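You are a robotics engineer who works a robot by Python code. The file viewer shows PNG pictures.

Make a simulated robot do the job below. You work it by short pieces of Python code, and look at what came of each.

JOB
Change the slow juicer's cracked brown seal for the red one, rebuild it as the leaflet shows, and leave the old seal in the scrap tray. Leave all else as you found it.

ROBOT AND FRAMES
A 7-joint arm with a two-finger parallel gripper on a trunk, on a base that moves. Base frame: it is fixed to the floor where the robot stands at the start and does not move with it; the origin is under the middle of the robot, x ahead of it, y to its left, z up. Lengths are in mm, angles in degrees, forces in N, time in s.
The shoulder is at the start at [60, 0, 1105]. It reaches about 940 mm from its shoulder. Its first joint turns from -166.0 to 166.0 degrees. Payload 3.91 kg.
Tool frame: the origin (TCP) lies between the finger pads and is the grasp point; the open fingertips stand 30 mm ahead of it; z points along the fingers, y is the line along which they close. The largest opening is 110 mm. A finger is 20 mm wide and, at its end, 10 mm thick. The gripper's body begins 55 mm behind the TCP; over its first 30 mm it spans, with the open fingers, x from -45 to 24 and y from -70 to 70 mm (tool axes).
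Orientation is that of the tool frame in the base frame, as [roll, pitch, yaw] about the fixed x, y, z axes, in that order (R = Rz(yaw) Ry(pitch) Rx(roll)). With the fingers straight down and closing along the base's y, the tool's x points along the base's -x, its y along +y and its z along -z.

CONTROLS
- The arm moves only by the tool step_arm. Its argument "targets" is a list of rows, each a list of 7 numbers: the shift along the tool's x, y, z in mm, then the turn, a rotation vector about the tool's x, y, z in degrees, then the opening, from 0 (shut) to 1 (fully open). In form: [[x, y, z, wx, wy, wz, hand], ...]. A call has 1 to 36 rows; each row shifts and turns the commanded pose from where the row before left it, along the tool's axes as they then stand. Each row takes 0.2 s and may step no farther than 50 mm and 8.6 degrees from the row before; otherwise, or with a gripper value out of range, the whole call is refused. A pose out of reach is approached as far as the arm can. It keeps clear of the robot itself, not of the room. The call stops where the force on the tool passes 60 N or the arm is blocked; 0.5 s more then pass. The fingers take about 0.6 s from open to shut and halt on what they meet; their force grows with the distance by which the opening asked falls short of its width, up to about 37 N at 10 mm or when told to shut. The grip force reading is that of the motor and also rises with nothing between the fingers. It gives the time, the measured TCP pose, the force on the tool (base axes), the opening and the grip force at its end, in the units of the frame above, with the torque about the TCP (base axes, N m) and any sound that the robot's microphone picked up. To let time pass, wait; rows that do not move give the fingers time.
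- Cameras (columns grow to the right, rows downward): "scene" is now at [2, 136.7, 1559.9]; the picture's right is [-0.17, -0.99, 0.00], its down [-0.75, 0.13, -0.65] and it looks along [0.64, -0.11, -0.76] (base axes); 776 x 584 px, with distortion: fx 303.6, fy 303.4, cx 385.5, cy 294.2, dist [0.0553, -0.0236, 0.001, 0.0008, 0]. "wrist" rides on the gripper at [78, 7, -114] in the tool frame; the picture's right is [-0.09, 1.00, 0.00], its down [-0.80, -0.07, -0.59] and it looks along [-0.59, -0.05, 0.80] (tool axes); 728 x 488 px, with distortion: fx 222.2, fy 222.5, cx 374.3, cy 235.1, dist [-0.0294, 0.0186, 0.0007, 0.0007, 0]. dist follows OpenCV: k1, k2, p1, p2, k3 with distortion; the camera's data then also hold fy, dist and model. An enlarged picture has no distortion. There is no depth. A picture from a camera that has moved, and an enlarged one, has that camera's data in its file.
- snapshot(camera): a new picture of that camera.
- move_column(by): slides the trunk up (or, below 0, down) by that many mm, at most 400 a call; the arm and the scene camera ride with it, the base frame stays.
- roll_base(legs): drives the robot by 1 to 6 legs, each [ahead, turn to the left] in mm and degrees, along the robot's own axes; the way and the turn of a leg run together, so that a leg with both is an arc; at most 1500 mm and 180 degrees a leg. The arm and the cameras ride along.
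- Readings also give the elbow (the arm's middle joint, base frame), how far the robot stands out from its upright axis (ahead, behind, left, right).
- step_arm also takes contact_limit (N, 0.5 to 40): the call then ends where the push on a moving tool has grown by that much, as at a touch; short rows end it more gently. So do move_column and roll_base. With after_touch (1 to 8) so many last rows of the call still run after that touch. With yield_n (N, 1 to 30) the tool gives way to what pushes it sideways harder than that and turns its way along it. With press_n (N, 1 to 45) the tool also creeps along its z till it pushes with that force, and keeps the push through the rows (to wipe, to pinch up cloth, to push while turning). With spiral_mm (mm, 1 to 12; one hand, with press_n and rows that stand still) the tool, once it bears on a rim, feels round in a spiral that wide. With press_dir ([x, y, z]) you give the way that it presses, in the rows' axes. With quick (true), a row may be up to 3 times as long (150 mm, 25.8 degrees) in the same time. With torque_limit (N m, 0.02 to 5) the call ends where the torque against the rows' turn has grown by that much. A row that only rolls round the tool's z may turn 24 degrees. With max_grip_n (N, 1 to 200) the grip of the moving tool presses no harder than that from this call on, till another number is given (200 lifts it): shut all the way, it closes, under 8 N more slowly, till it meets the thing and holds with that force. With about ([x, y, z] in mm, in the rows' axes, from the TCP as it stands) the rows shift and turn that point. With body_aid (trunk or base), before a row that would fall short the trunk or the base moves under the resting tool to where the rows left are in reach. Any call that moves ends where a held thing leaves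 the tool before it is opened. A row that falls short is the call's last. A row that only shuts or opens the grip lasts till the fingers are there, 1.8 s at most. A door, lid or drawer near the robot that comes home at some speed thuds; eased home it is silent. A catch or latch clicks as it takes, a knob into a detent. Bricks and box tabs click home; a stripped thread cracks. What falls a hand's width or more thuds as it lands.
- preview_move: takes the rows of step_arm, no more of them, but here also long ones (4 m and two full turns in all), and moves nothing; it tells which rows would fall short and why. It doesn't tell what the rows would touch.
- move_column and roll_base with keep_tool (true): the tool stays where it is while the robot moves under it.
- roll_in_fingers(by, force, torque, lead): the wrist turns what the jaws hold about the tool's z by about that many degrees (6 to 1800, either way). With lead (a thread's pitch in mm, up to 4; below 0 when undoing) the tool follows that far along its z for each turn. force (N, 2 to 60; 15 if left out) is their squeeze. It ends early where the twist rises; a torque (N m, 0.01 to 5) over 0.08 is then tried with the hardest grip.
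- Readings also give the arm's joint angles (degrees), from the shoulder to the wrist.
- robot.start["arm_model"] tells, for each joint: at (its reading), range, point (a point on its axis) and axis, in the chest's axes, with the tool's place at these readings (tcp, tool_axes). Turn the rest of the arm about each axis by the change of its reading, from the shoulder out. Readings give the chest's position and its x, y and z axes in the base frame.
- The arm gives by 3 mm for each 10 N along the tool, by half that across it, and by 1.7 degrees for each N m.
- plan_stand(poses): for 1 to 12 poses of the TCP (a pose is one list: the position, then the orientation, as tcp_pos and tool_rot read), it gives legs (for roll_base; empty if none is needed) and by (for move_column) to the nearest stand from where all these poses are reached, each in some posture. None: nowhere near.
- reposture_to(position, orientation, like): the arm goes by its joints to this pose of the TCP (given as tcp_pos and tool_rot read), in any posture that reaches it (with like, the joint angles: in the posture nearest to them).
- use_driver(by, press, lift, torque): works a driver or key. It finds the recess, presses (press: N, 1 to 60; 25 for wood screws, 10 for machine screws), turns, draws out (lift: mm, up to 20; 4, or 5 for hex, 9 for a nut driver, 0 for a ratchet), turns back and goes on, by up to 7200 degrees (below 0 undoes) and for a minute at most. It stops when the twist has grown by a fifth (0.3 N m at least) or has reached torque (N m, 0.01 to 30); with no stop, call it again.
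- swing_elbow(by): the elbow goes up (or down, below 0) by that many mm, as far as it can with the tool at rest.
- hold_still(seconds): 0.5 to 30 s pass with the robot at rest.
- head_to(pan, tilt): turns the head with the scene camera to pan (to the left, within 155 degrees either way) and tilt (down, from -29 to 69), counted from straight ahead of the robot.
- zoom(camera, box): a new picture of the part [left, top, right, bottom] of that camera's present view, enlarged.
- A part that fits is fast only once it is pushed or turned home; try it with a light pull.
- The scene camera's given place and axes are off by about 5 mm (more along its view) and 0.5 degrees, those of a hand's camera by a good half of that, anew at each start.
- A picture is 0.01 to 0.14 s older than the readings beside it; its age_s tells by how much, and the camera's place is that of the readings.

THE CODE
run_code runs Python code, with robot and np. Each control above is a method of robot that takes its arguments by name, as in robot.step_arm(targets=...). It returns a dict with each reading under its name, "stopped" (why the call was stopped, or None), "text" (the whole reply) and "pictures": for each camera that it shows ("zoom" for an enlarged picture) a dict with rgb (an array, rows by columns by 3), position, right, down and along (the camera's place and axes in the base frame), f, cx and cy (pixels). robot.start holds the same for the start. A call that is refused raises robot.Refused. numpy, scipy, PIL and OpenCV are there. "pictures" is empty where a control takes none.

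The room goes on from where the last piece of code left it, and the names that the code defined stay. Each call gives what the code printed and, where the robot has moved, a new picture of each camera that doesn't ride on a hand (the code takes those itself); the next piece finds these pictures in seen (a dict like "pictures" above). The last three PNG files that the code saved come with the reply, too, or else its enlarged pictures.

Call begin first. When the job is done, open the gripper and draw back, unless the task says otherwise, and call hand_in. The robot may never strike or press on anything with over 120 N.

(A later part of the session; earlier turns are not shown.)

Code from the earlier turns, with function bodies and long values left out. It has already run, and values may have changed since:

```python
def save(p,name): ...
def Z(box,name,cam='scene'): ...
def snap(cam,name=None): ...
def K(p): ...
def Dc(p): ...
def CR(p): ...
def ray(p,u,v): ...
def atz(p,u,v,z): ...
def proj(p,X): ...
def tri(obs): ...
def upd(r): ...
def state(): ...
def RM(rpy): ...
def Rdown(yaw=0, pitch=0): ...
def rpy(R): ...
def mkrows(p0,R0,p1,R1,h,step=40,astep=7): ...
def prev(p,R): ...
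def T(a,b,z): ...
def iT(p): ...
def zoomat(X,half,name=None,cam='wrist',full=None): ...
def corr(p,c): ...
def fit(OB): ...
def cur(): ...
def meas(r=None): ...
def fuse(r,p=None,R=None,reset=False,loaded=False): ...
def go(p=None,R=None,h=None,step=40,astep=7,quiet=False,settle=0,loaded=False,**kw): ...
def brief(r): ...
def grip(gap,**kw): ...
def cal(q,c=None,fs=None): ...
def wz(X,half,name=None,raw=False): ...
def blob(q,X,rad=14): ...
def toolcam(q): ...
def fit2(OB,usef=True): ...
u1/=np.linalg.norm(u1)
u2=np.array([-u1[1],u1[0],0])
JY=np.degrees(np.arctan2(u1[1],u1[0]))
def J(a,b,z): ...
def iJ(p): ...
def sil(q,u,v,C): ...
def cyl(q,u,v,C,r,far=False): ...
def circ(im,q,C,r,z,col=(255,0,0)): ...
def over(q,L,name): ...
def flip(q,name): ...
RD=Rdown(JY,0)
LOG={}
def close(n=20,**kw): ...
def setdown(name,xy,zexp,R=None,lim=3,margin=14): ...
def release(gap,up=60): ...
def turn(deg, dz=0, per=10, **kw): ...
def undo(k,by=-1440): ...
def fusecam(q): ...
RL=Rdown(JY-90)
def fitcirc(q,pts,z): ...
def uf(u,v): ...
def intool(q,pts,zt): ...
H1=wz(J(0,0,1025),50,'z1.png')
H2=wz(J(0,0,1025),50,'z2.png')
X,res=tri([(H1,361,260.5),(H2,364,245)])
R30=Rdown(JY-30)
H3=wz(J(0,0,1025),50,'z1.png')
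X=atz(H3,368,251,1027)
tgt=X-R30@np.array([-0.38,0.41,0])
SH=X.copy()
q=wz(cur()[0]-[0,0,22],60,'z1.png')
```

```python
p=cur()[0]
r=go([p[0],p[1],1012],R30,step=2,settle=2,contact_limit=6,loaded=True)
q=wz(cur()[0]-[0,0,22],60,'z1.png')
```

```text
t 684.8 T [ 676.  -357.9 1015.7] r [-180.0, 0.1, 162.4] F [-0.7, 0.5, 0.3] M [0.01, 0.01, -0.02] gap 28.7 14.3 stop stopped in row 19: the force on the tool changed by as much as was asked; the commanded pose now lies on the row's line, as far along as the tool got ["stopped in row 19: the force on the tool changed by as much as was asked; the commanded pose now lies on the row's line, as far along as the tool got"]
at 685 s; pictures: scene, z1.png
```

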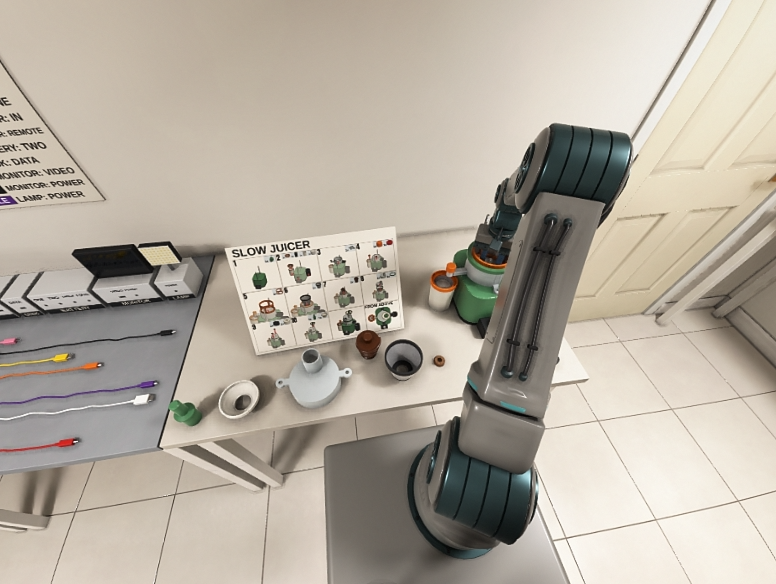

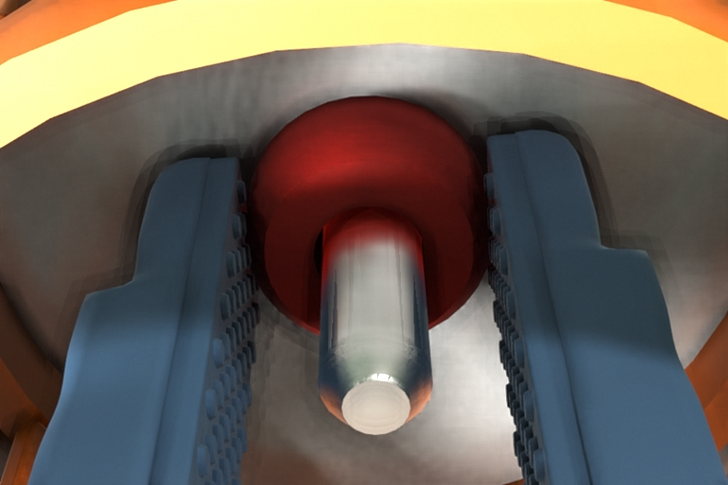

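```python
release(40,0)
go(cur()[0]+[0,0,50],step=8,contact_limit=6)
go(cur()[0]+[0,0,80],step=20,settle=1)
q=wz(J(0,0,1000),80,'z1.png')
go(J(0,0,1200),RD,quiet=True,h=1)
go(T(500,-90,1180),RD,quiet=True)
go(T(472,-75,1060),RD,quiet=True)
go(T(472,-75,979),RD,step=20,settle=1,quiet=True)
go(T(472,-75,975),RD,step=2,settle=2)
q=wz(T(472,-75,925),110)
over(q,[(T(472,-75,0),48,929.5),(T(472,-75,0),43,929.5)],'z2.png')
```

```text
t 685.8 T [ 676.1 -358.  1015.6] r [-180.0, 0.1, 162.4] F [-0.4, -0.2, -0.4] M [-0.01, 0.05, 0.0] gap 39.5 0.0 stop None ['mean force: [0.14, -0.07, 0.38]']
t 688.4 T [ 675.8 -358.4 1065.2] r [-180.0, 0.1, 162.4] F [0.7, -0.3, -0.8] M [-0.01, -0.01, 0.03] gap 39.5 0.1 stop None 
t 689.7 T [ 677.3 -359.8 1145.9] r [-180.0, 0.1, 162.4] F [0.1, 0.3, 0.0] M [0.01, -0.01, 0.02] gap 39.5 0.0 stop None 
t 697.7 T [471.7 -75.  974.4] r [-179.9, 0.2, -167.6] F [-0.4, 0.6, 0.2] M [0.0, 0.0, -0.03] gap 109.4 0.1 stop None ['mean force: [0.39, -0.09, 0.14]']
at 698 s; pictures: scene, z1.png, z2.png
```

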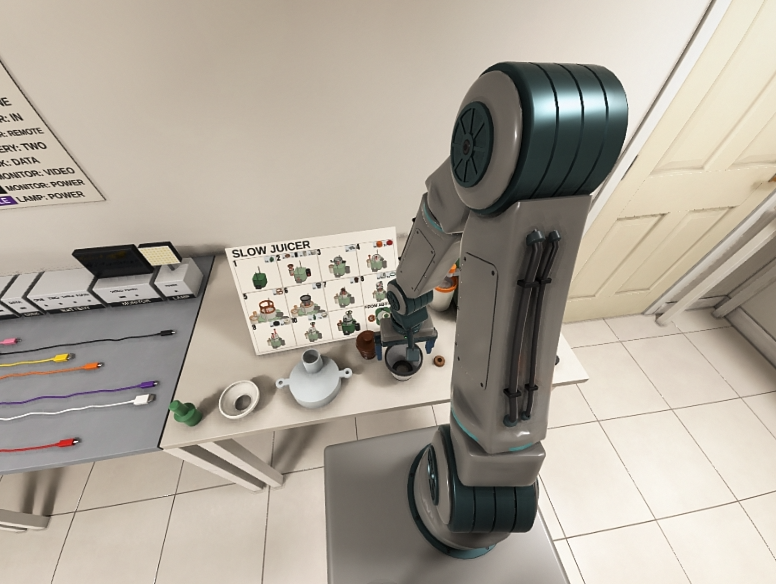

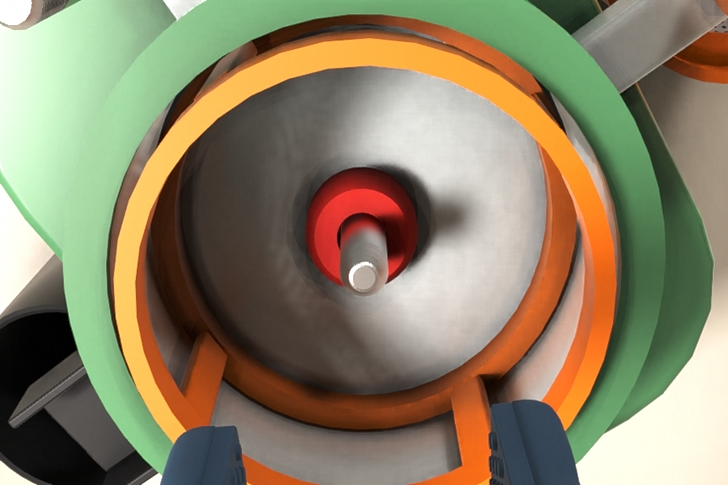

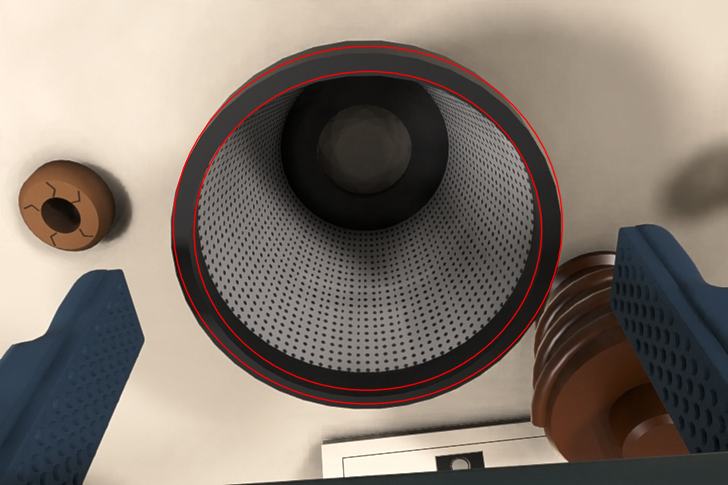

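```python
BS=atz(q,61,214,861.5); print('brown',iT(BS))
go(T(473,-75.6,950.3),RD,step=5,settle=1,contact_limit=5)
close(20)
go(cur()[0]+[0,0,30],step=8,settle=1)
q=wz(cur()[0]-[0,0,30],110,'z1.png')
go(T(490,-85,1100),RD,step=25,quiet=True)
go(T(520,-120,1240),RD,step=30,quiet=True)
go(J(0,-0.3,1240),RD,step=30,quiet=True)
go(J(0,-0.3,1170),RD,step=15,settle=1)
go(J(0,-0.3,1127),RD,step=5,settle=2,contact_limit=4)
q=wz(cur()[0]-[0,0,30],110,'z2.png')
```

```text
brown [ 479.79 -180.68  861.5 ]
t 699.1 T [473.  -75.9 948.8] r [-179.9, 0.2, -167.5] F [0.1, 0.4, 0.0] M [0.02, 0.01, 0.0] gap 109.4 0.2 stop None 
t 700.5 T [472.8 -75.6 949. ] r [179.9, -0.1, -167.5] F [-0.8, -0.4, 0.6] M [-0.01, -0.1, -0.03] gap 95.3 17.5 stop None ['mean force: [0.0, -0.05, 0.2]']
t 701.8 T [473.2 -76.9 979.3] r [179.9, -0.2, -167.5] F [0.5, 0.1, -1.1] M [0.02, 0.03, 0.0] gap 95.3 18.1 stop None 
t 708.7 T [ 677.6 -359.2 1167.9] r [179.9, -0.2, -167.5] F [0.1, -0.1, -1.2] M [0.01, -0.01, -0.02] gap 95.3 18.2 stop None 
t 711.1 T [ 676.  -358.8 1126.7] r [180.0, 0.3, -167.4] F [-0.8, -0.3, -1.2] M [0.0, 0.0, -0.03] gap 95.3 17.7 stop None ['mean force: [0.42, 0.11, -0.8]']
at 711 s; pictures: scene, z1.png, z2.png
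```

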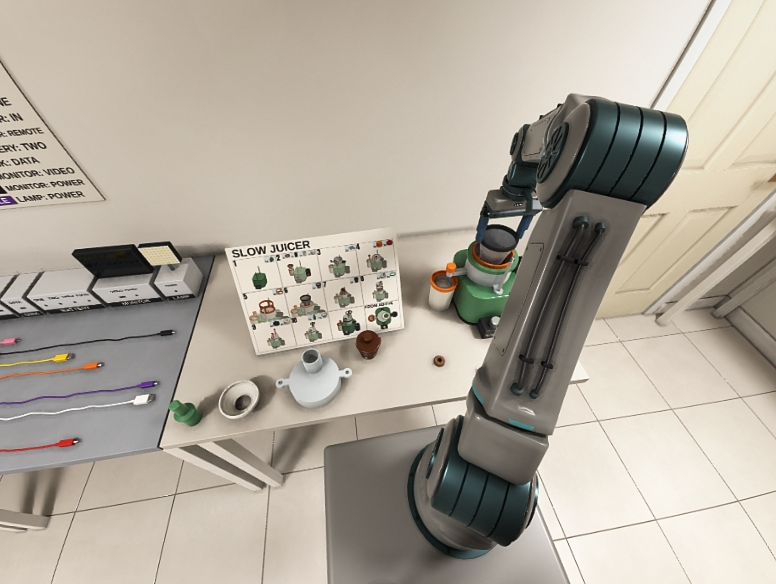

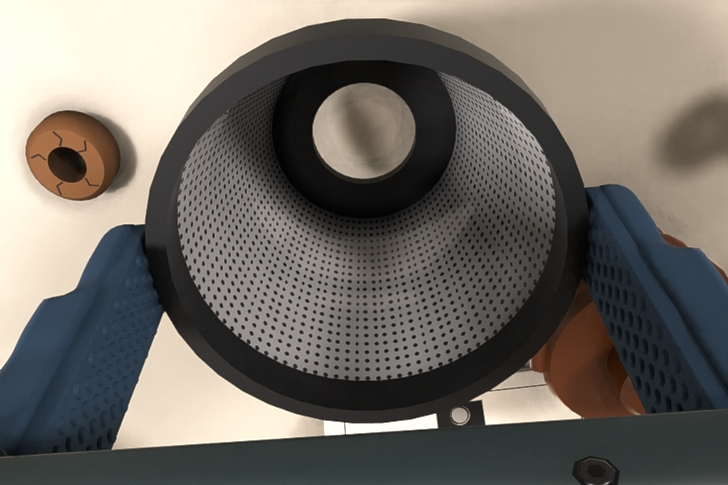

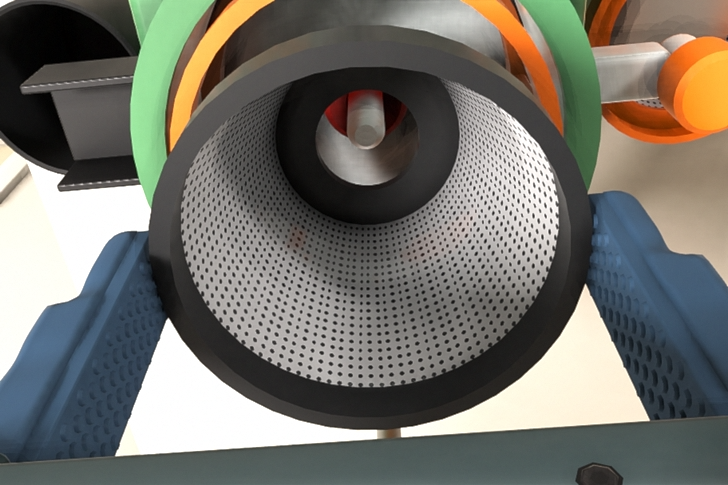

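```python
p=cur()[0]
r=go([p[0]+0.4,p[1],1079],RD,step=2.5,settle=2,contact_limit=4)
q=wz(cur()[0]-[0,0,30],110,'z1.png')
```

```text
t 715.6 T [ 676.2 -358.7 1083.7] r [179.9, 0.3, -167.4] F [-0.4, 0.0, 0.6] M [0.03, 0.03, 0.03] gap 95.3 17.6 stop stopped in row 20: the force on the tool changed by as much as was asked; the commanded pose now lies on the row's line, as far along as the tool got ["stopped in row 20: the force on the tool changed by as much as was asked; the commanded pose now lies on the row's line, as far along as the tool got"]
at 716 s; pictures: scene, z1.png
```

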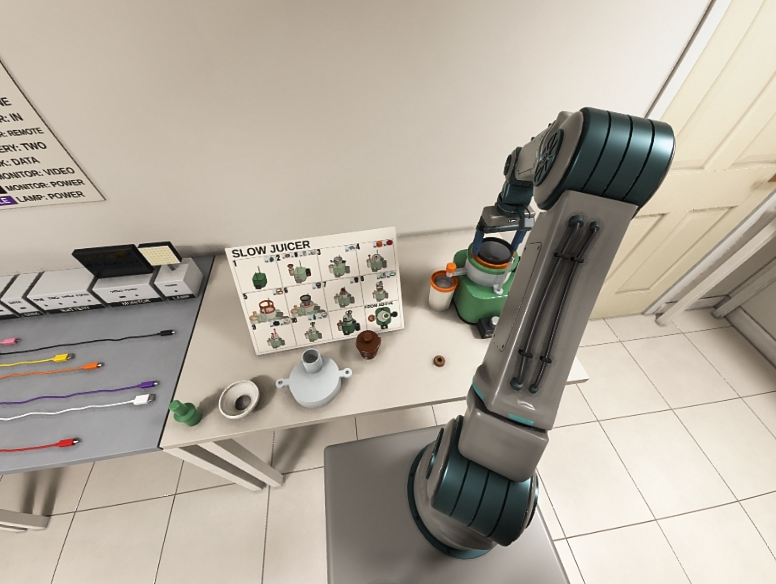

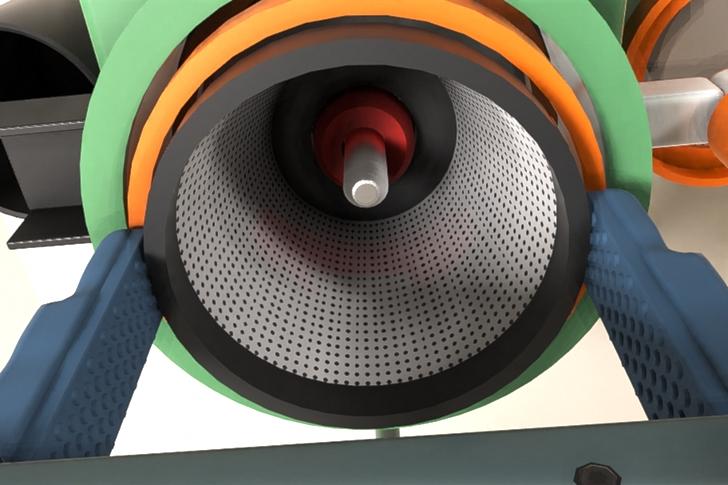

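```python
release(110,26)
go(settle=2,quiet=True)
q=wz(J(0,0,1060),110); C=J(0,-0.3,0)
over(q,[(C,48,1064.5),(C,43,1064.5),(C,55,1052)],'z1.png'); STR_IN=q
go(cur()[0]+[0,0,90],quiet=True)
go(T(540,-20,1190),RD,h=44/110,quiet=True)
go(T(545,5,1080),RD,quiet=True)
go(T(545,5,978),RD,step=20,settle=1,quiet=True)
go(T(545,5,974),RD,step=2,settle=2)
q=wz(T(545,5,928),80)
over(q,[(T(545,5,0),12,930.5),(T(545,5,0),31,917)],'z2.png')
```

```text
t 716.6 T [ 676.5 -358.7 1083.6] r [179.9, -0.3, -167.5] F [-0.7, -0.2, -0.2] M [-0.04, -0.01, 0.01] gap 109.9 0.0 stop None ['mean force: [0.37, 0.22, 0.15]']
t 717.5 T [ 677.  -357.1 1111.2] r [179.9, -0.2, -167.5] F [0.5, 0.5, -0.7] M [0.01, -0.01, 0.02] gap 109.9 0.1 stop None 
t 725.5 T [545.7   5.  974. ] r [-179.7, 0.1, -167.3] F [0.4, 0.7, -0.6] M [-0.01, -0.05, -0.03] gap 43.8 0.2 stop None ['mean force: [0.22, 0.32, 0.02]']
at 726 s; pictures: scene, z1.png, z2.png
```

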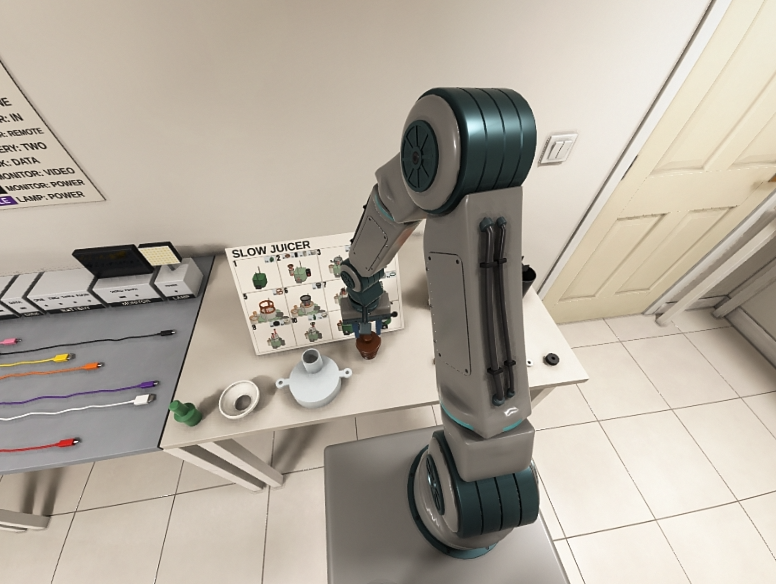

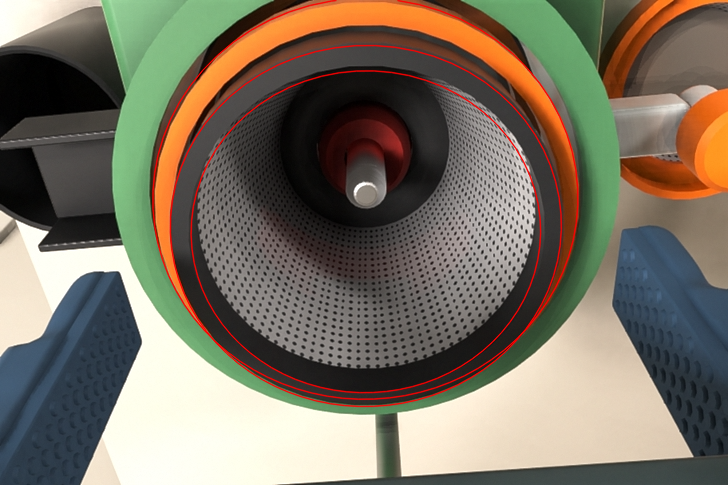

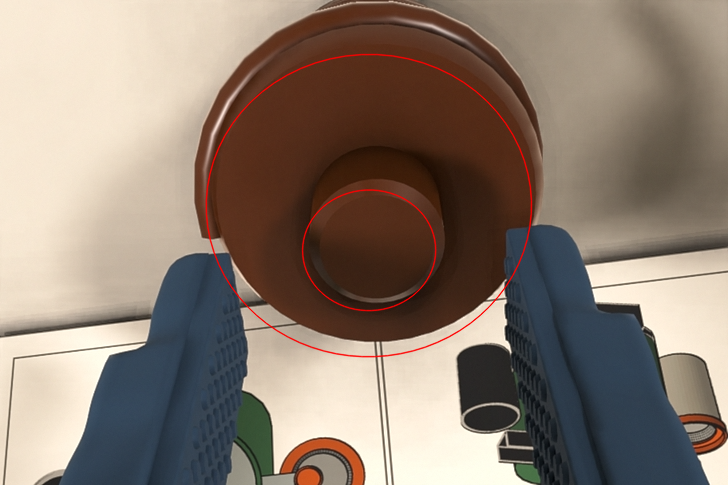

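```python
C,r_=fitcirc(q,[(309,241),(444,241),(376,179),(377,303)],931); print(iT(C),r_)
go([C[0],C[1],949.5],RD,step=4,settle=1,contact_limit=5)
close(35)
go(cur()[0]+[0,0,20],step=5,settle=2)
q=wz(cur()[0]-[0,0,30],100,'z1.png'); AG=q
go(cur()[0]+[0,0,120],step=25,quiet=True)
go(T(550,-60,1240),RD,step=30,quiet=True)
go(J(0,-0.3,1240),RD,step=30,quiet=True)
go(J(0,-0.3,1228),RD,step=4,settle=2)
AS=wz(J(0,0,1040),70,'z2.png')
```

```text
[543.16   6.59 931.  ] 12.107998595071658
t 727.3 T [543.5   6.7 948.9] r [179.6, -0.4, -167.3] F [-0.7, 1.4, -0.2] M [0.0, -0.04, 0.0] gap 43.8 0.1 stop None 
t 728.3 T [543.3   7.  948.7] r [179.6, -0.3, -167.6] F [0.0, 0.7, 0.7] M [0.01, 0.01, -0.04] gap 22.9 36.6 stop None ['mean force: [0.06, 0.28, 0.14]']
t 729.6 T [545.1   5.4 968.3] r [179.6, -0.4, -167.6] F [-0.3, 0.5, -1.7] M [0.01, -0.01, 0.02] gap 22.9 37.2 stop None ['mean force: [-0.25, -0.15, -1.95]']
t 736.5 T [ 675.9 -359.4 1227.9] r [-180.0, 0.1, -167.7] F [0.0, -0.5, -1.5] M [0.01, -0.03, 0.01] gap 22.9 36.5 stop None ['mean force: [0.25, -0.04, -1.79]']
at 737 s; pictures: scene, z1.png, z2.png
```

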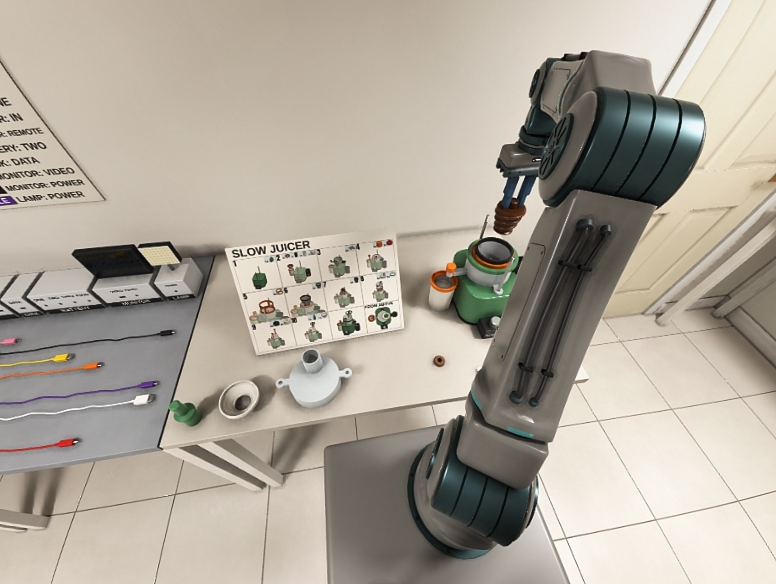

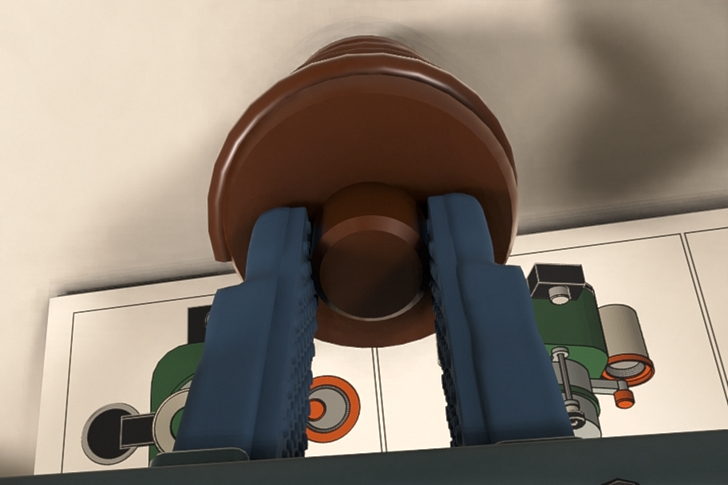

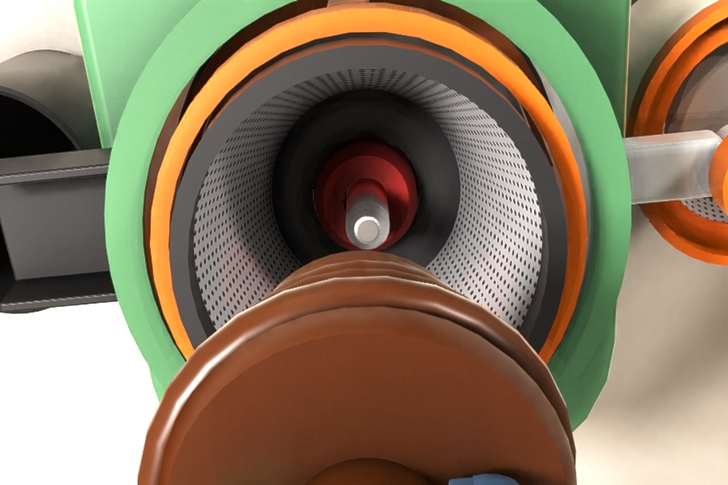

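```python
print('foot edge old',intool(LOG['aug_pic2'],[(363,44)],98),'new',intool(AG,[(364,35)],98),intool(AS,[(362,251)],98))
print('knob old',intool(LOG['aug_pic2'],[(310,277),(424,277),(367,226),(368,328)],18.5),'new',intool(AG,[(314,268),(428,268),(371,215),(372,319)],18.5))
X=atz(AS,367,231,1027); print(iJ(X), iJ(SH))
```

```text
foot edge old [[22.76  2.14]] new [[24.35  1.83]] [[23.46  1.33]]
knob old (array([-1.01,  0.28]), np.float64(11.592486239618946)) new (array([0.59, 0.51]), np.float64(11.605122447024215))
[  -0.93    0.45 1027.  ] [  -0.58    0.06 1027.  ]
at 737 s; pictures: none, as the robot has not moved
```

```python
go(J(0.1,-0.1,1140),RD,step=12,settle=1,contact_limit=5)
r=go(J(0.1,-0.1,1115),RD,step=2,settle=2,contact_limit=5)
if not r['stopped']:
    r=go(J(0.1,-0.1,1091),RD,step=2,settle=2,contact_limit=6,loaded=True)
q=wz(cur()[0]-[0,0,30],100,'z1.png')
```

```text
t 740.7 T [ 676.5 -357.4 1140. ] r [-180.0, 0.1, -167.7] F [0.6, 1.0, -1.7] M [0.02, -0.02, -0.01] gap 22.9 37.0 stop None 
t 743.8 T [ 676.5 -357.9 1115.3] r [-180.0, 0.1, -167.7] F [-0.3, -0.3, -1.1] M [-0.03, 0.01, 0.02] gap 22.9 36.4 stop None ['mean force: [-0.14, -0.26, -1.68]']
t 747.3 T [ 676.1 -358.2 1095.8] r [-180.0, 0.1, -167.7] F [-0.1, 1.2, -1.6] M [-0.02, 0.02, 0.0] gap 22.9 37.1 stop stopped in row 15: the force on the tool changed by as much as was asked; the commanded pose now lies on the row's line, as far along as the tool got ['mean force: [0.26, -0.24, 3.72]', "stopped in row 15: the force on the tool changed by as much as was asked; the commanded pose now lies on the row's line, as far along as the tool got"]
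at 747 s; pictures: scene, z1.png
```

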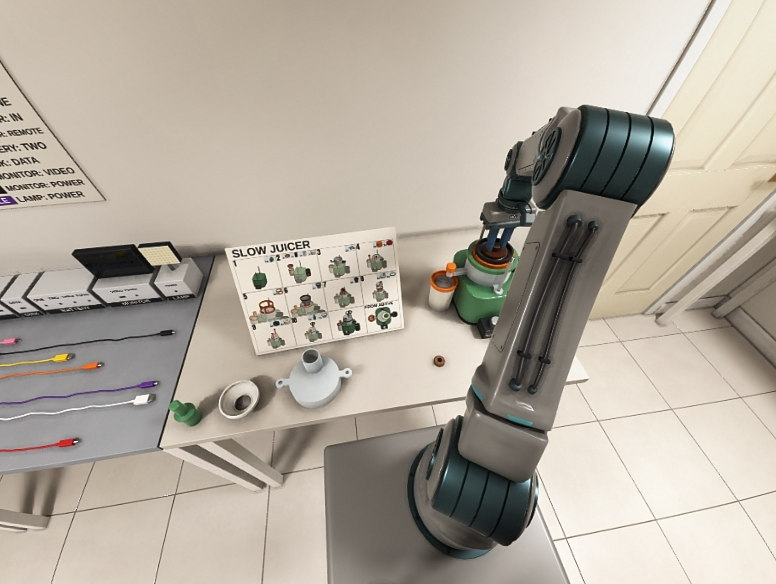

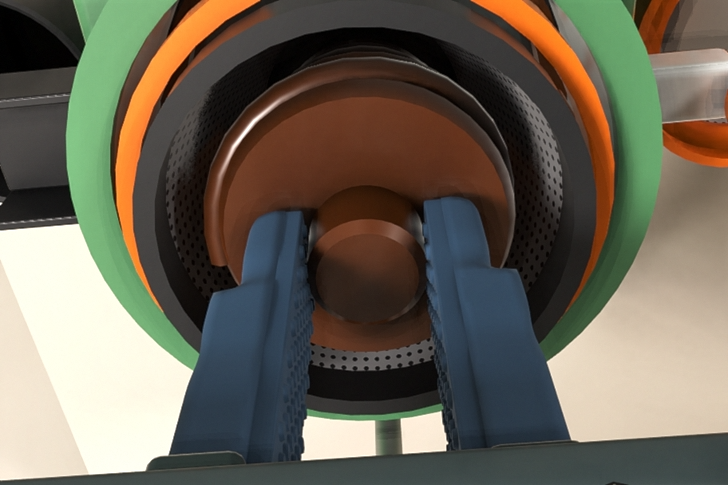

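```python
release(42,24)
go(J(0,0,1120),RD,settle=2,quiet=True)
q=wz(J(0,0,1070),100); C=J(0,0,0)
over(q,[(C,12,1078),(C,31,1064),(C,48,1064.5),(C,55,1052)],'z1.png')
go(J(0,0,1200),RD,quiet=True)
go(J(-170,-30,1200),RD,h=1,quiet=True)
go(J(-165,-60,1090),Rdown(JY+22,48),settle=2)
A3=wz(J(0,0,1055),90,'z2.png')
```

```text
t 748.3 T [ 676.3 -358.3 1095.7] r [-180.0, 0.1, -167.7] F [0.0, 0.5, -0.4] M [0.03, 0.01, 0.0] gap 42.2 0.2 stop None ['mean force: [-0.12, 0.0, -0.52]']
t 749.1 T [ 675.8 -357.  1116.8] r [-180.0, 0.1, -167.7] F [0.6, 1.0, -0.1] M [-0.01, -0.01, 0.03] gap 42.2 0.0 stop None 
t 754.4 T [ 510.4 -415.1 1089.6] r [-179.7, 47.7, -145.1] F [0.1, -0.4, 0.1] M [0.0, 0.02, -0.03] gap 110.1 0.1 stop None ['mean force: [0.44, 0.03, 0.28]']
at 754 s; pictures: scene, z1.png, z2.png
```

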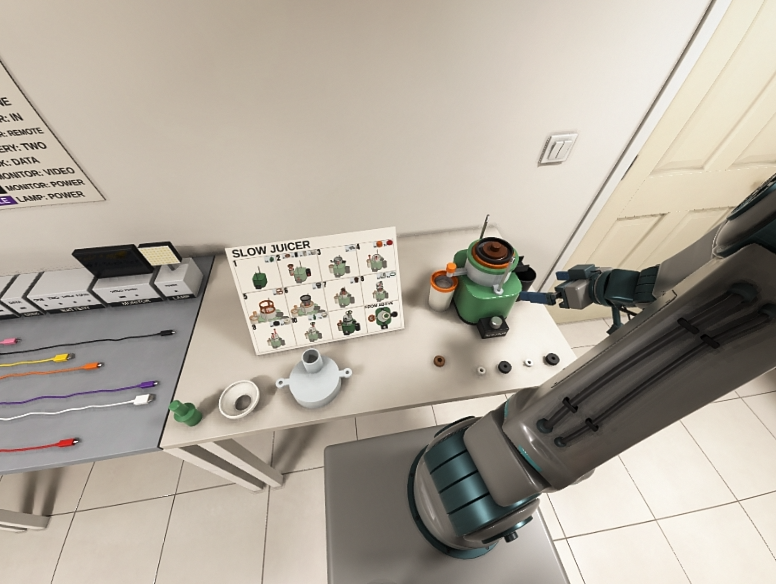

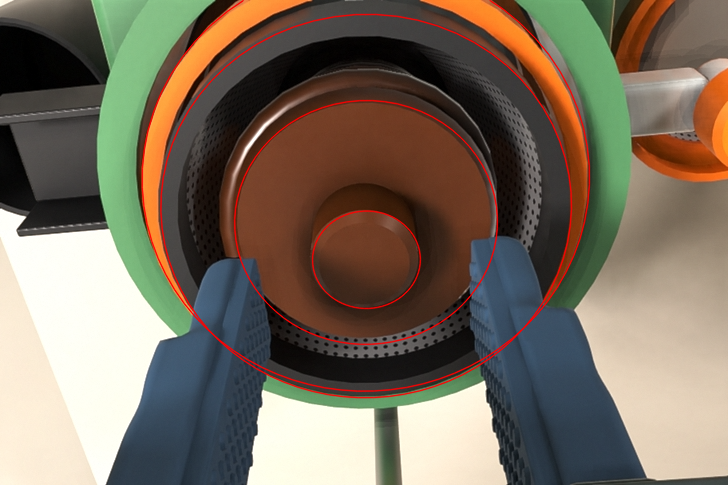

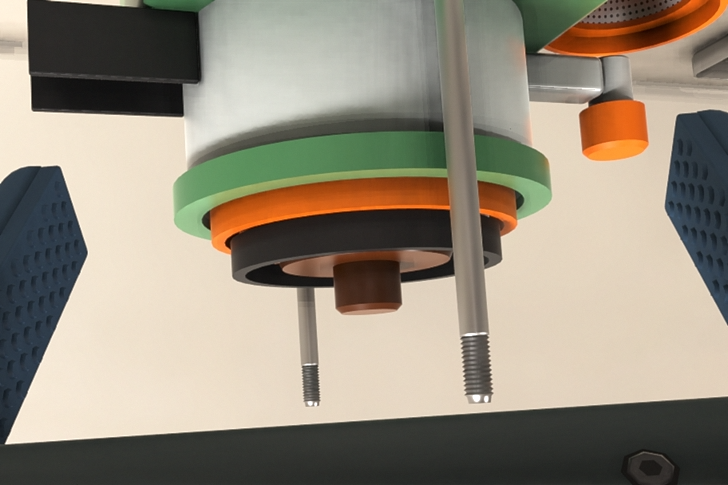

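```python
go(J(-170,-30,1200),RD,h=62/110,quiet=True)
go(T(505,150,1150),RD,quiet=True)
go(T(505,150,983),RD,step=25,settle=1,quiet=True)
go(T(505,150,979),RD,step=2,settle=2)
q=wz(T(490,150,907),125)
over(q,[(T(505,150,0),22,941.5),(T(505,150,0),19,941.5)],'z1.png')
```

```text
t 762.6 T [504.8 151.  978.6] r [-180.0, -0.1, -167.7] F [-0.1, -0.7, -0.3] M [0.0, 0.0, -0.01] gap 62.0 0.0 stop None ['mean force: [0.19, -0.11, 0.1]']
at 763 s; pictures: scene, z1.png
```

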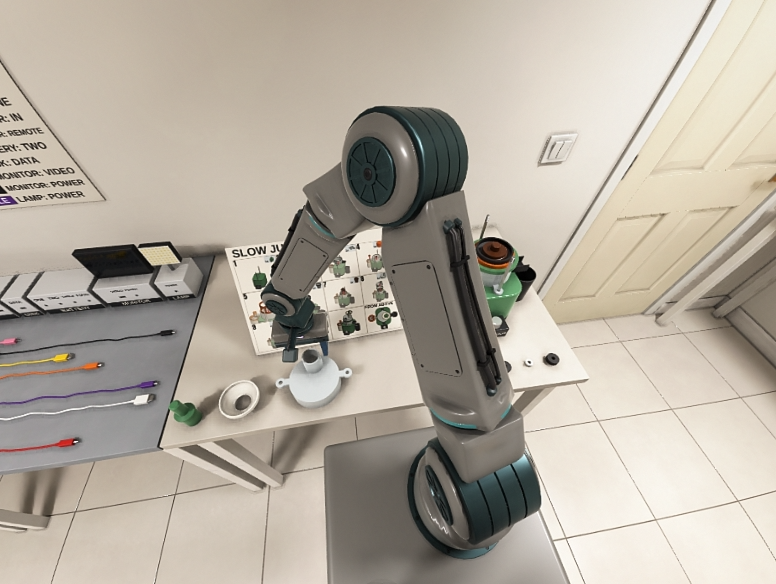

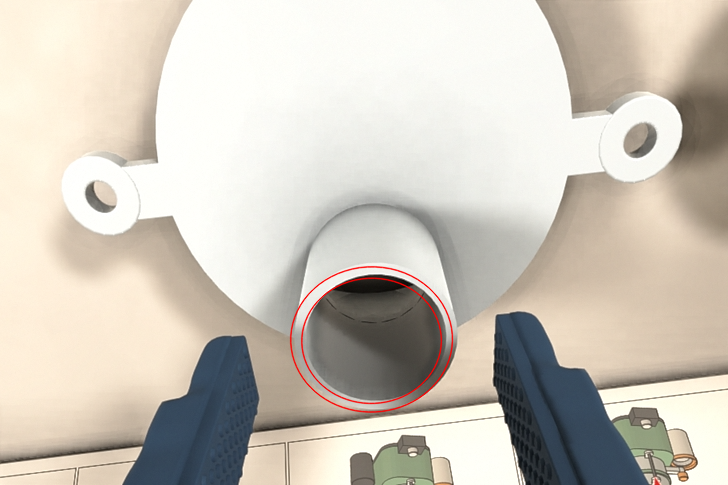

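```python
C,r_=fitcirc(q,[(306,338),(446,336),(376,275),(377,400)],941.5); print(iT(C),r_)
go([C[0],C[1],932.3],RD,step=6,settle=1,contact_limit=5)
close(35)
go(cur()[0]+[0,0,20],step=5,settle=2)
LH=wz(cur()[0]-u1*25-[0,0,30],140,'z1.png')
go(cur()[0]+[0,0,190],step=25,quiet=True)
go(T(520,-200,1232),Rdown(JY-60),quiet=True,step=30)
go(J(1.4,-33,1232),RL,step=30,quiet=True)
go(J(1.4,-33,1200),RL,step=8,settle=2)
L1=wz(cur()[0]+u2*25-[0,0,45],140,'z2.png')
```

```text
[504.28 151.43 941.5 ] 18.92942976936659
t 764.9 T [505.1 151.7 932.8] r [-180.0, -0.1, -167.7] F [-0.2, -0.6, -0.6] M [0.01, 0.03, 0.02] gap 62.0 0.1 stop None 
t 765.9 T [504.9 151.8 933.1] r [-179.9, 0.0, -167.7] F [-0.3, -0.5, 0.4] M [0.0, -0.05, -0.02] gap 43.7 37.5 stop None ['mean force: [-0.21, 0.04, 0.3]']
t 767.1 T [505.2 151.6 953.6] r [-180.0, 0.0, -167.7] F [0.1, -0.2, -1.9] M [-0.01, -0.05, -0.02] gap 43.7 37.2 stop None ['mean force: [0.27, 0.06, -1.39]']
t 776.3 T [ 675.9 -392.7 1199.9] r [-180.0, 0.1, 102.2] F [-0.3, 0.3, -0.9] M [-0.04, -0.02, 0.03] gap 43.7 36.7 stop None ['mean force: [-0.09, -0.15, -1.69]']
at 776 s; pictures: scene, z1.png, z2.png
```

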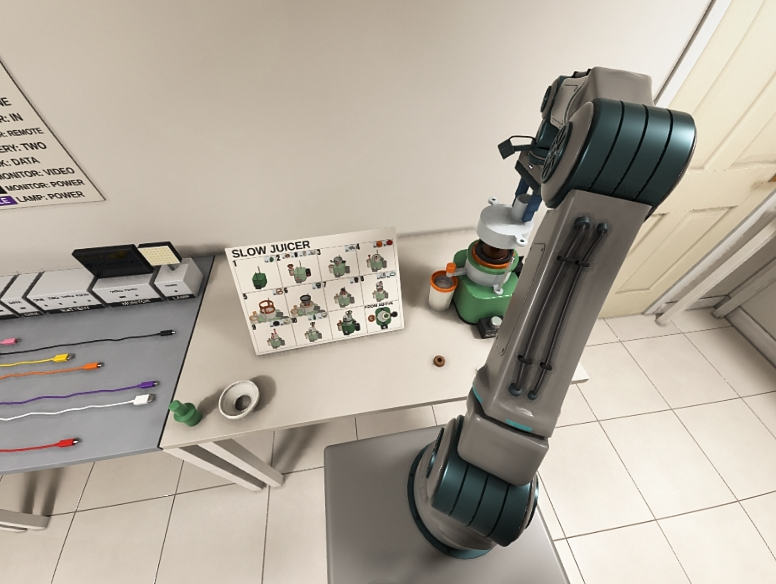

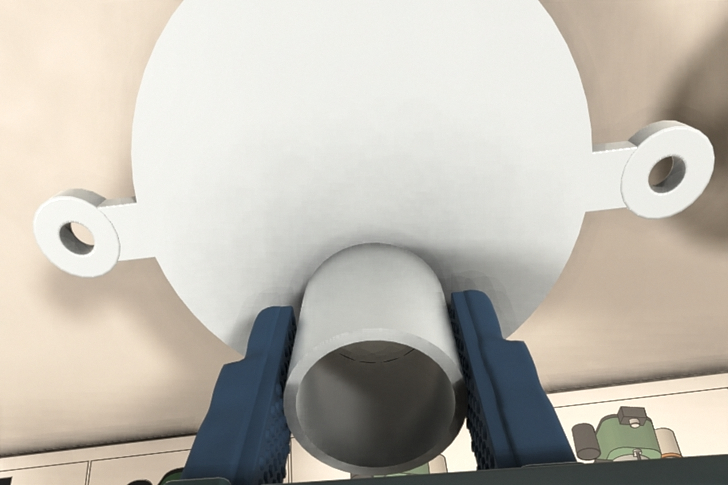

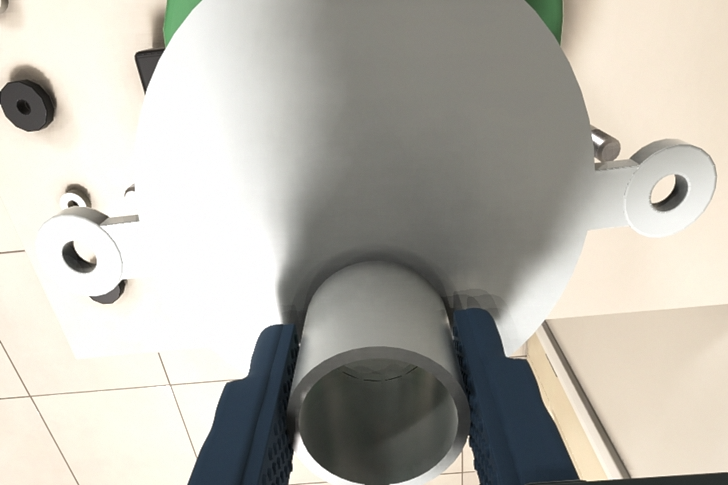

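```python
hold=intool(LOG['lid_pic3'],[(75,234),(670.5,178)],39); print('old',hold,np.linalg.norm(hold[1]-hold[0]))
hn=intool(LH,[(76,238.5),(667,174.5)],39); print('new',hn,np.linalg.norm(hn[1]-hn[0]))
hn2=intool(L1,[(79,257.5),(669.5,192)],39); print('new2',hn2)
print('far stud now',iJ(atz(L1,610,152,1112)))
print('studs at removal',iJ(atz(LOG['lid_pic2'],68,235,1112)),iJ(atz(LOG['lid_pic2'],668,180,1112)))
p3,R3=LOG['lid_p3']; W=[p3+R3@np.array([h[0],h[1],39]) for h in hold]; print([iJ(w) for w in W], iJ(p3))
print(iJ(cur()[0]),iJ(meas()[0]))
```

```text
old [[ 32.59 -81.52]
 [ 32.81  82.61]] 164.1240233693084
new [[ 31.3  -81.81]
 [ 33.36  81.51]] 163.32635996977808
new2 [[ 31.47 -81.5 ]
 [ 33.84  81.63]]
far stud now [  84.08    0.62 1112.  ]
studs at removal [ -82.31   -0.64 1112.  ] [  83.38   -0.51 1112.  ]
[array([ -80.  ,   -0.32, 1124.01]), array([  84.13,    0.07, 1123.89])] [   1.58  -32.83 1162.95]
[   1.24  -33.33 1199.98] [   0.45  -34.97 1199.9 ]
at 776 s; pictures: none, as the robot has not moved
```

```python
RL2=Rdown(JY-90-0.72)
go(J(1.3,-32.2,1190),RL2,step=4,settle=2)
L2=wz(cur()[0]+u2*25-[0,0,45],140,'z1.png')
go(J(1.3,-32.2,1166),RL2,step=4,settle=2,contact_limit=4)
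r=go(J(1.3,-32.2,1151),RL2,step=1.5,settle=2,contact_limit=4)
L3=wz(cur()[0]+u2*25-[0,0,30],140,'z2.png')
```

```text
t 777.4 T [ 677.1 -389.7 1190.9] r [180.0, 0.1, 101.9] F [-1.0, -0.1, -2.2] M [-0.04, -0.03, -0.01] gap 43.7 37.1 stop None ['mean force: [0.38, 0.19, -1.38]']
t 779.4 T [ 677.2 -391.5 1165.9] r [180.0, 0.1, 101.9] F [-0.3, 0.8, -1.3] M [-0.02, -0.04, -0.03] gap 43.7 37.0 stop None ['mean force: [-0.13, -0.32, -1.68]']
t 782.0 T [ 676.5 -390.3 1151. ] r [180.0, 0.1, 101.9] F [0.3, 0.3, -1.2] M [-0.05, -0.01, -0.01] gap 43.7 37.2 stop None ['mean force: [0.38, 0.33, -1.41]']
at 782 s; pictures: scene, z1.png, z2.png
```

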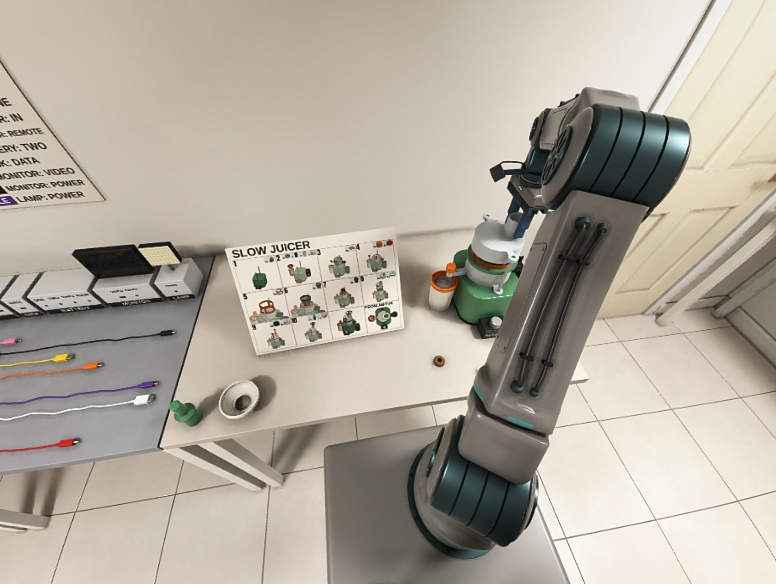

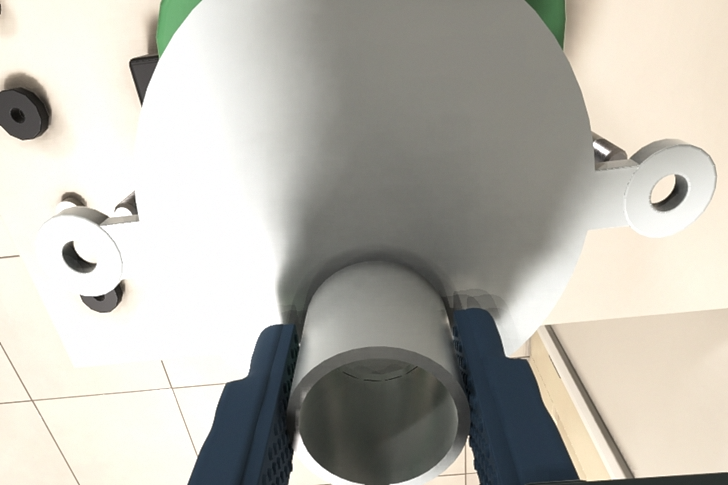

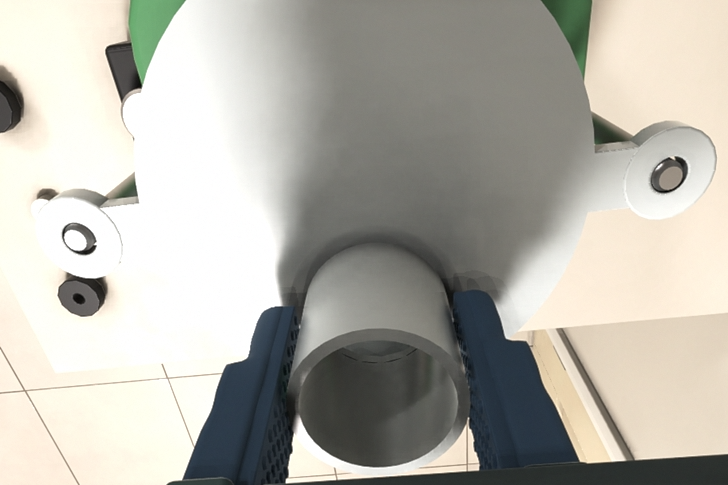

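```python
p=cur()[0]
r=go([p[0],p[1],1120],RL2,step=2,settle=2,contact_limit=7,loaded=True)
L4=wz(cur()[0]+u2*25-[0,0,30],140,'z2.png')
```

```text
t 785.7 T [ 676.4 -390.3 1126.7] r [180.0, -0.1, 101.8] F [-0.1, -0.3, 0.5] M [0.0, -0.04, 0.02] gap 43.7 36.4 stop stopped in row 16: the force on the tool changed by as much as was asked; the commanded pose now lies on the row's line, as far along as the tool got ["stopped in row 16: the force on the tool changed by as much as was asked; the commanded pose now lies on the row's line, as far along as the tool got"]
at 786 s; pictures: scene, z2.png
```

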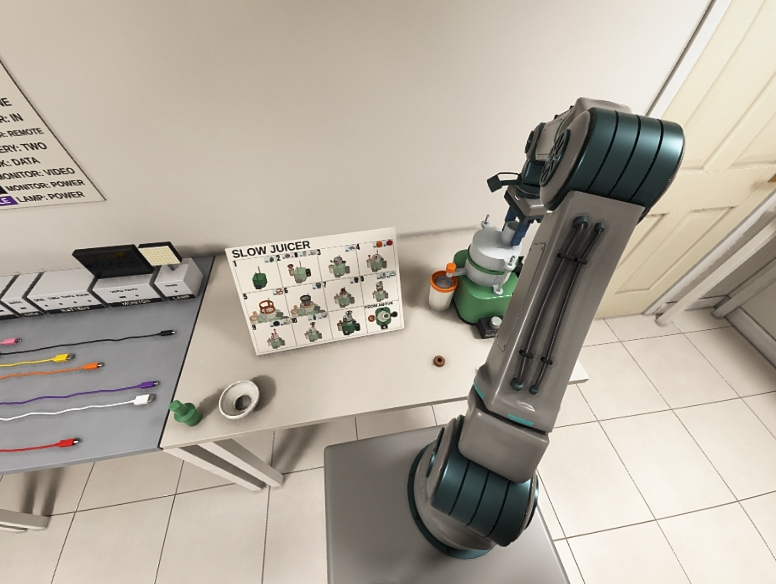

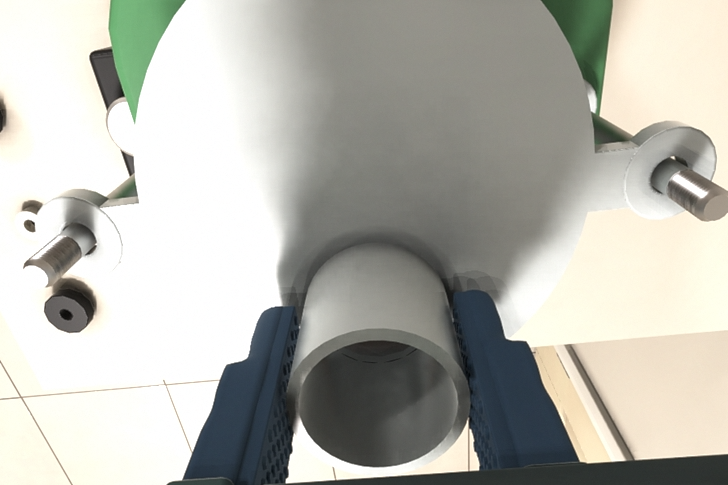

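```python
release(62,75)
def hover(xy,z,ztop,half=60,R=None,h=None,zsafe=1200):
    R=RD if R is None else R
    p=cur()[0]
    if p[2]<zsafe-5: go([p[0],p[1],zsafe],quiet=True)
    go([xy[0],xy[1],zsafe],R,h=h,quiet=True)
    go([xy[0],xy[1],z+5],R,step=25,settle=1,quiet=True)
    go([xy[0],xy[1],z],R,step=2,settle=2)
    return wz([xy[0],xy[1],ztop],half)
X=T(435,-280,0)
q=hover(X,903,859.5,h=36/110)
over(q,[(X,10,859.5),(X,4.7,859.5)],'z1.png')
```

```text
t 786.6 T [ 676.5 -390.3 1126.5] r [180.0, -0.1, 101.8] F [0.6, -0.3, -0.4] M [0.01, -0.01, 0.0] gap 61.5 0.1 stop None ['mean force: [0.04, 0.14, 0.13]']
t 787.9 T [ 676.4 -390.3 1201.2] r [180.0, -0.1, 101.8] F [0.6, -0.8, -0.6] M [0.0, 0.03, 0.01] gap 61.5 0.1 stop None 
t 794.9 T [ 435.2 -277.7  904.4] r [-179.7, -0.1, -167.8] F [0.2, -0.3, -0.1] M [-0.01, -0.01, 0.03] gap 35.5 0.0 stop None ['mean force: [0.17, 0.05, -0.03]']
at 795 s; pictures: scene, z1.png
```

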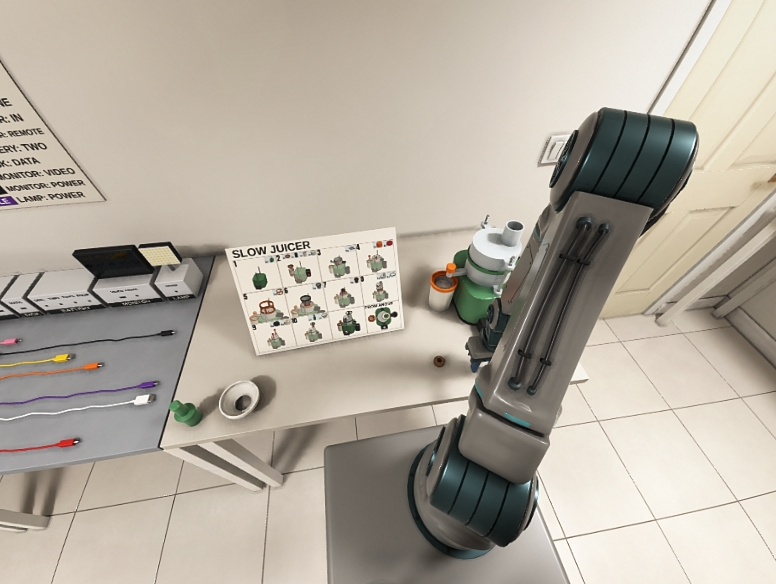

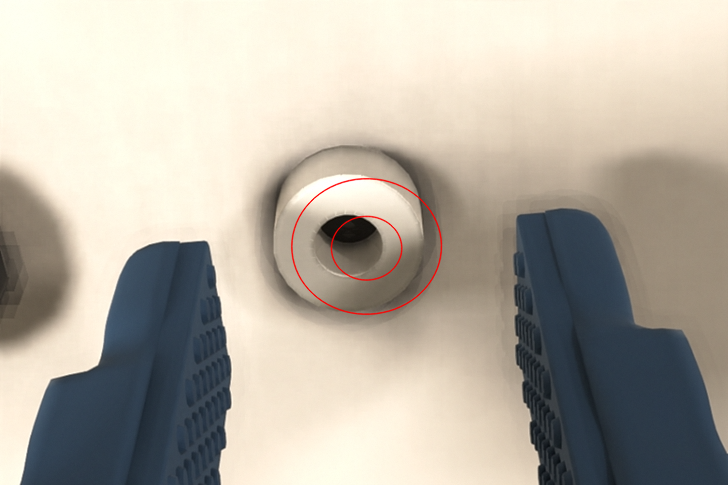

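```python
C=atz(q,348.5,245,859.5); print(iT(C))
go([C[0],C[1],882.3],RD,step=4,settle=1,contact_limit=4)
close(12)
go(cur()[0]+[0,0,20],step=6,settle=1)
SP=wz(cur()[0]-[0,0,22],60,'z1.png')
SF=J(82.3,0,1112); SN=J(-81.6,0,1112)
q=hover(SF,1178,1125); save(q,'z2.png')
```

```text
[ 434.28 -282.28  859.5 ]
t 796.7 T [ 433.4 -282.1  882.8] r [-179.7, -0.1, -167.8] F [-0.1, -0.3, 0.9] M [-0.01, -0.01, -0.01] gap 35.5 0.2 stop None 
t 798.7 T [ 434.6 -281.9  882.4] r [179.8, -0.1, -167.6] F [-0.3, -0.6, 0.0] M [0.03, 0.05, 0.01] gap 19.2 10.7 stop None ['mean force: [0.11, 0.02, -0.02]']
t 800.0 T [ 434.8 -283.1  901.7] r [179.8, -0.1, -167.6] F [0.3, 0.3, 0.3] M [0.02, 0.03, 0.0] gap 19.2 11.5 stop None 
t 806.2 T [ 758.3 -359.9 1178.4] r [179.8, 0.1, -167.7] F [0.0, 0.0, 0.1] M [-0.01, 0.0, -0.01] gap 19.2 11.5 stop None ['mean force: [-0.6, 0.18, 0.21]']
at 806 s; pictures: scene, z1.png, z2.png
```

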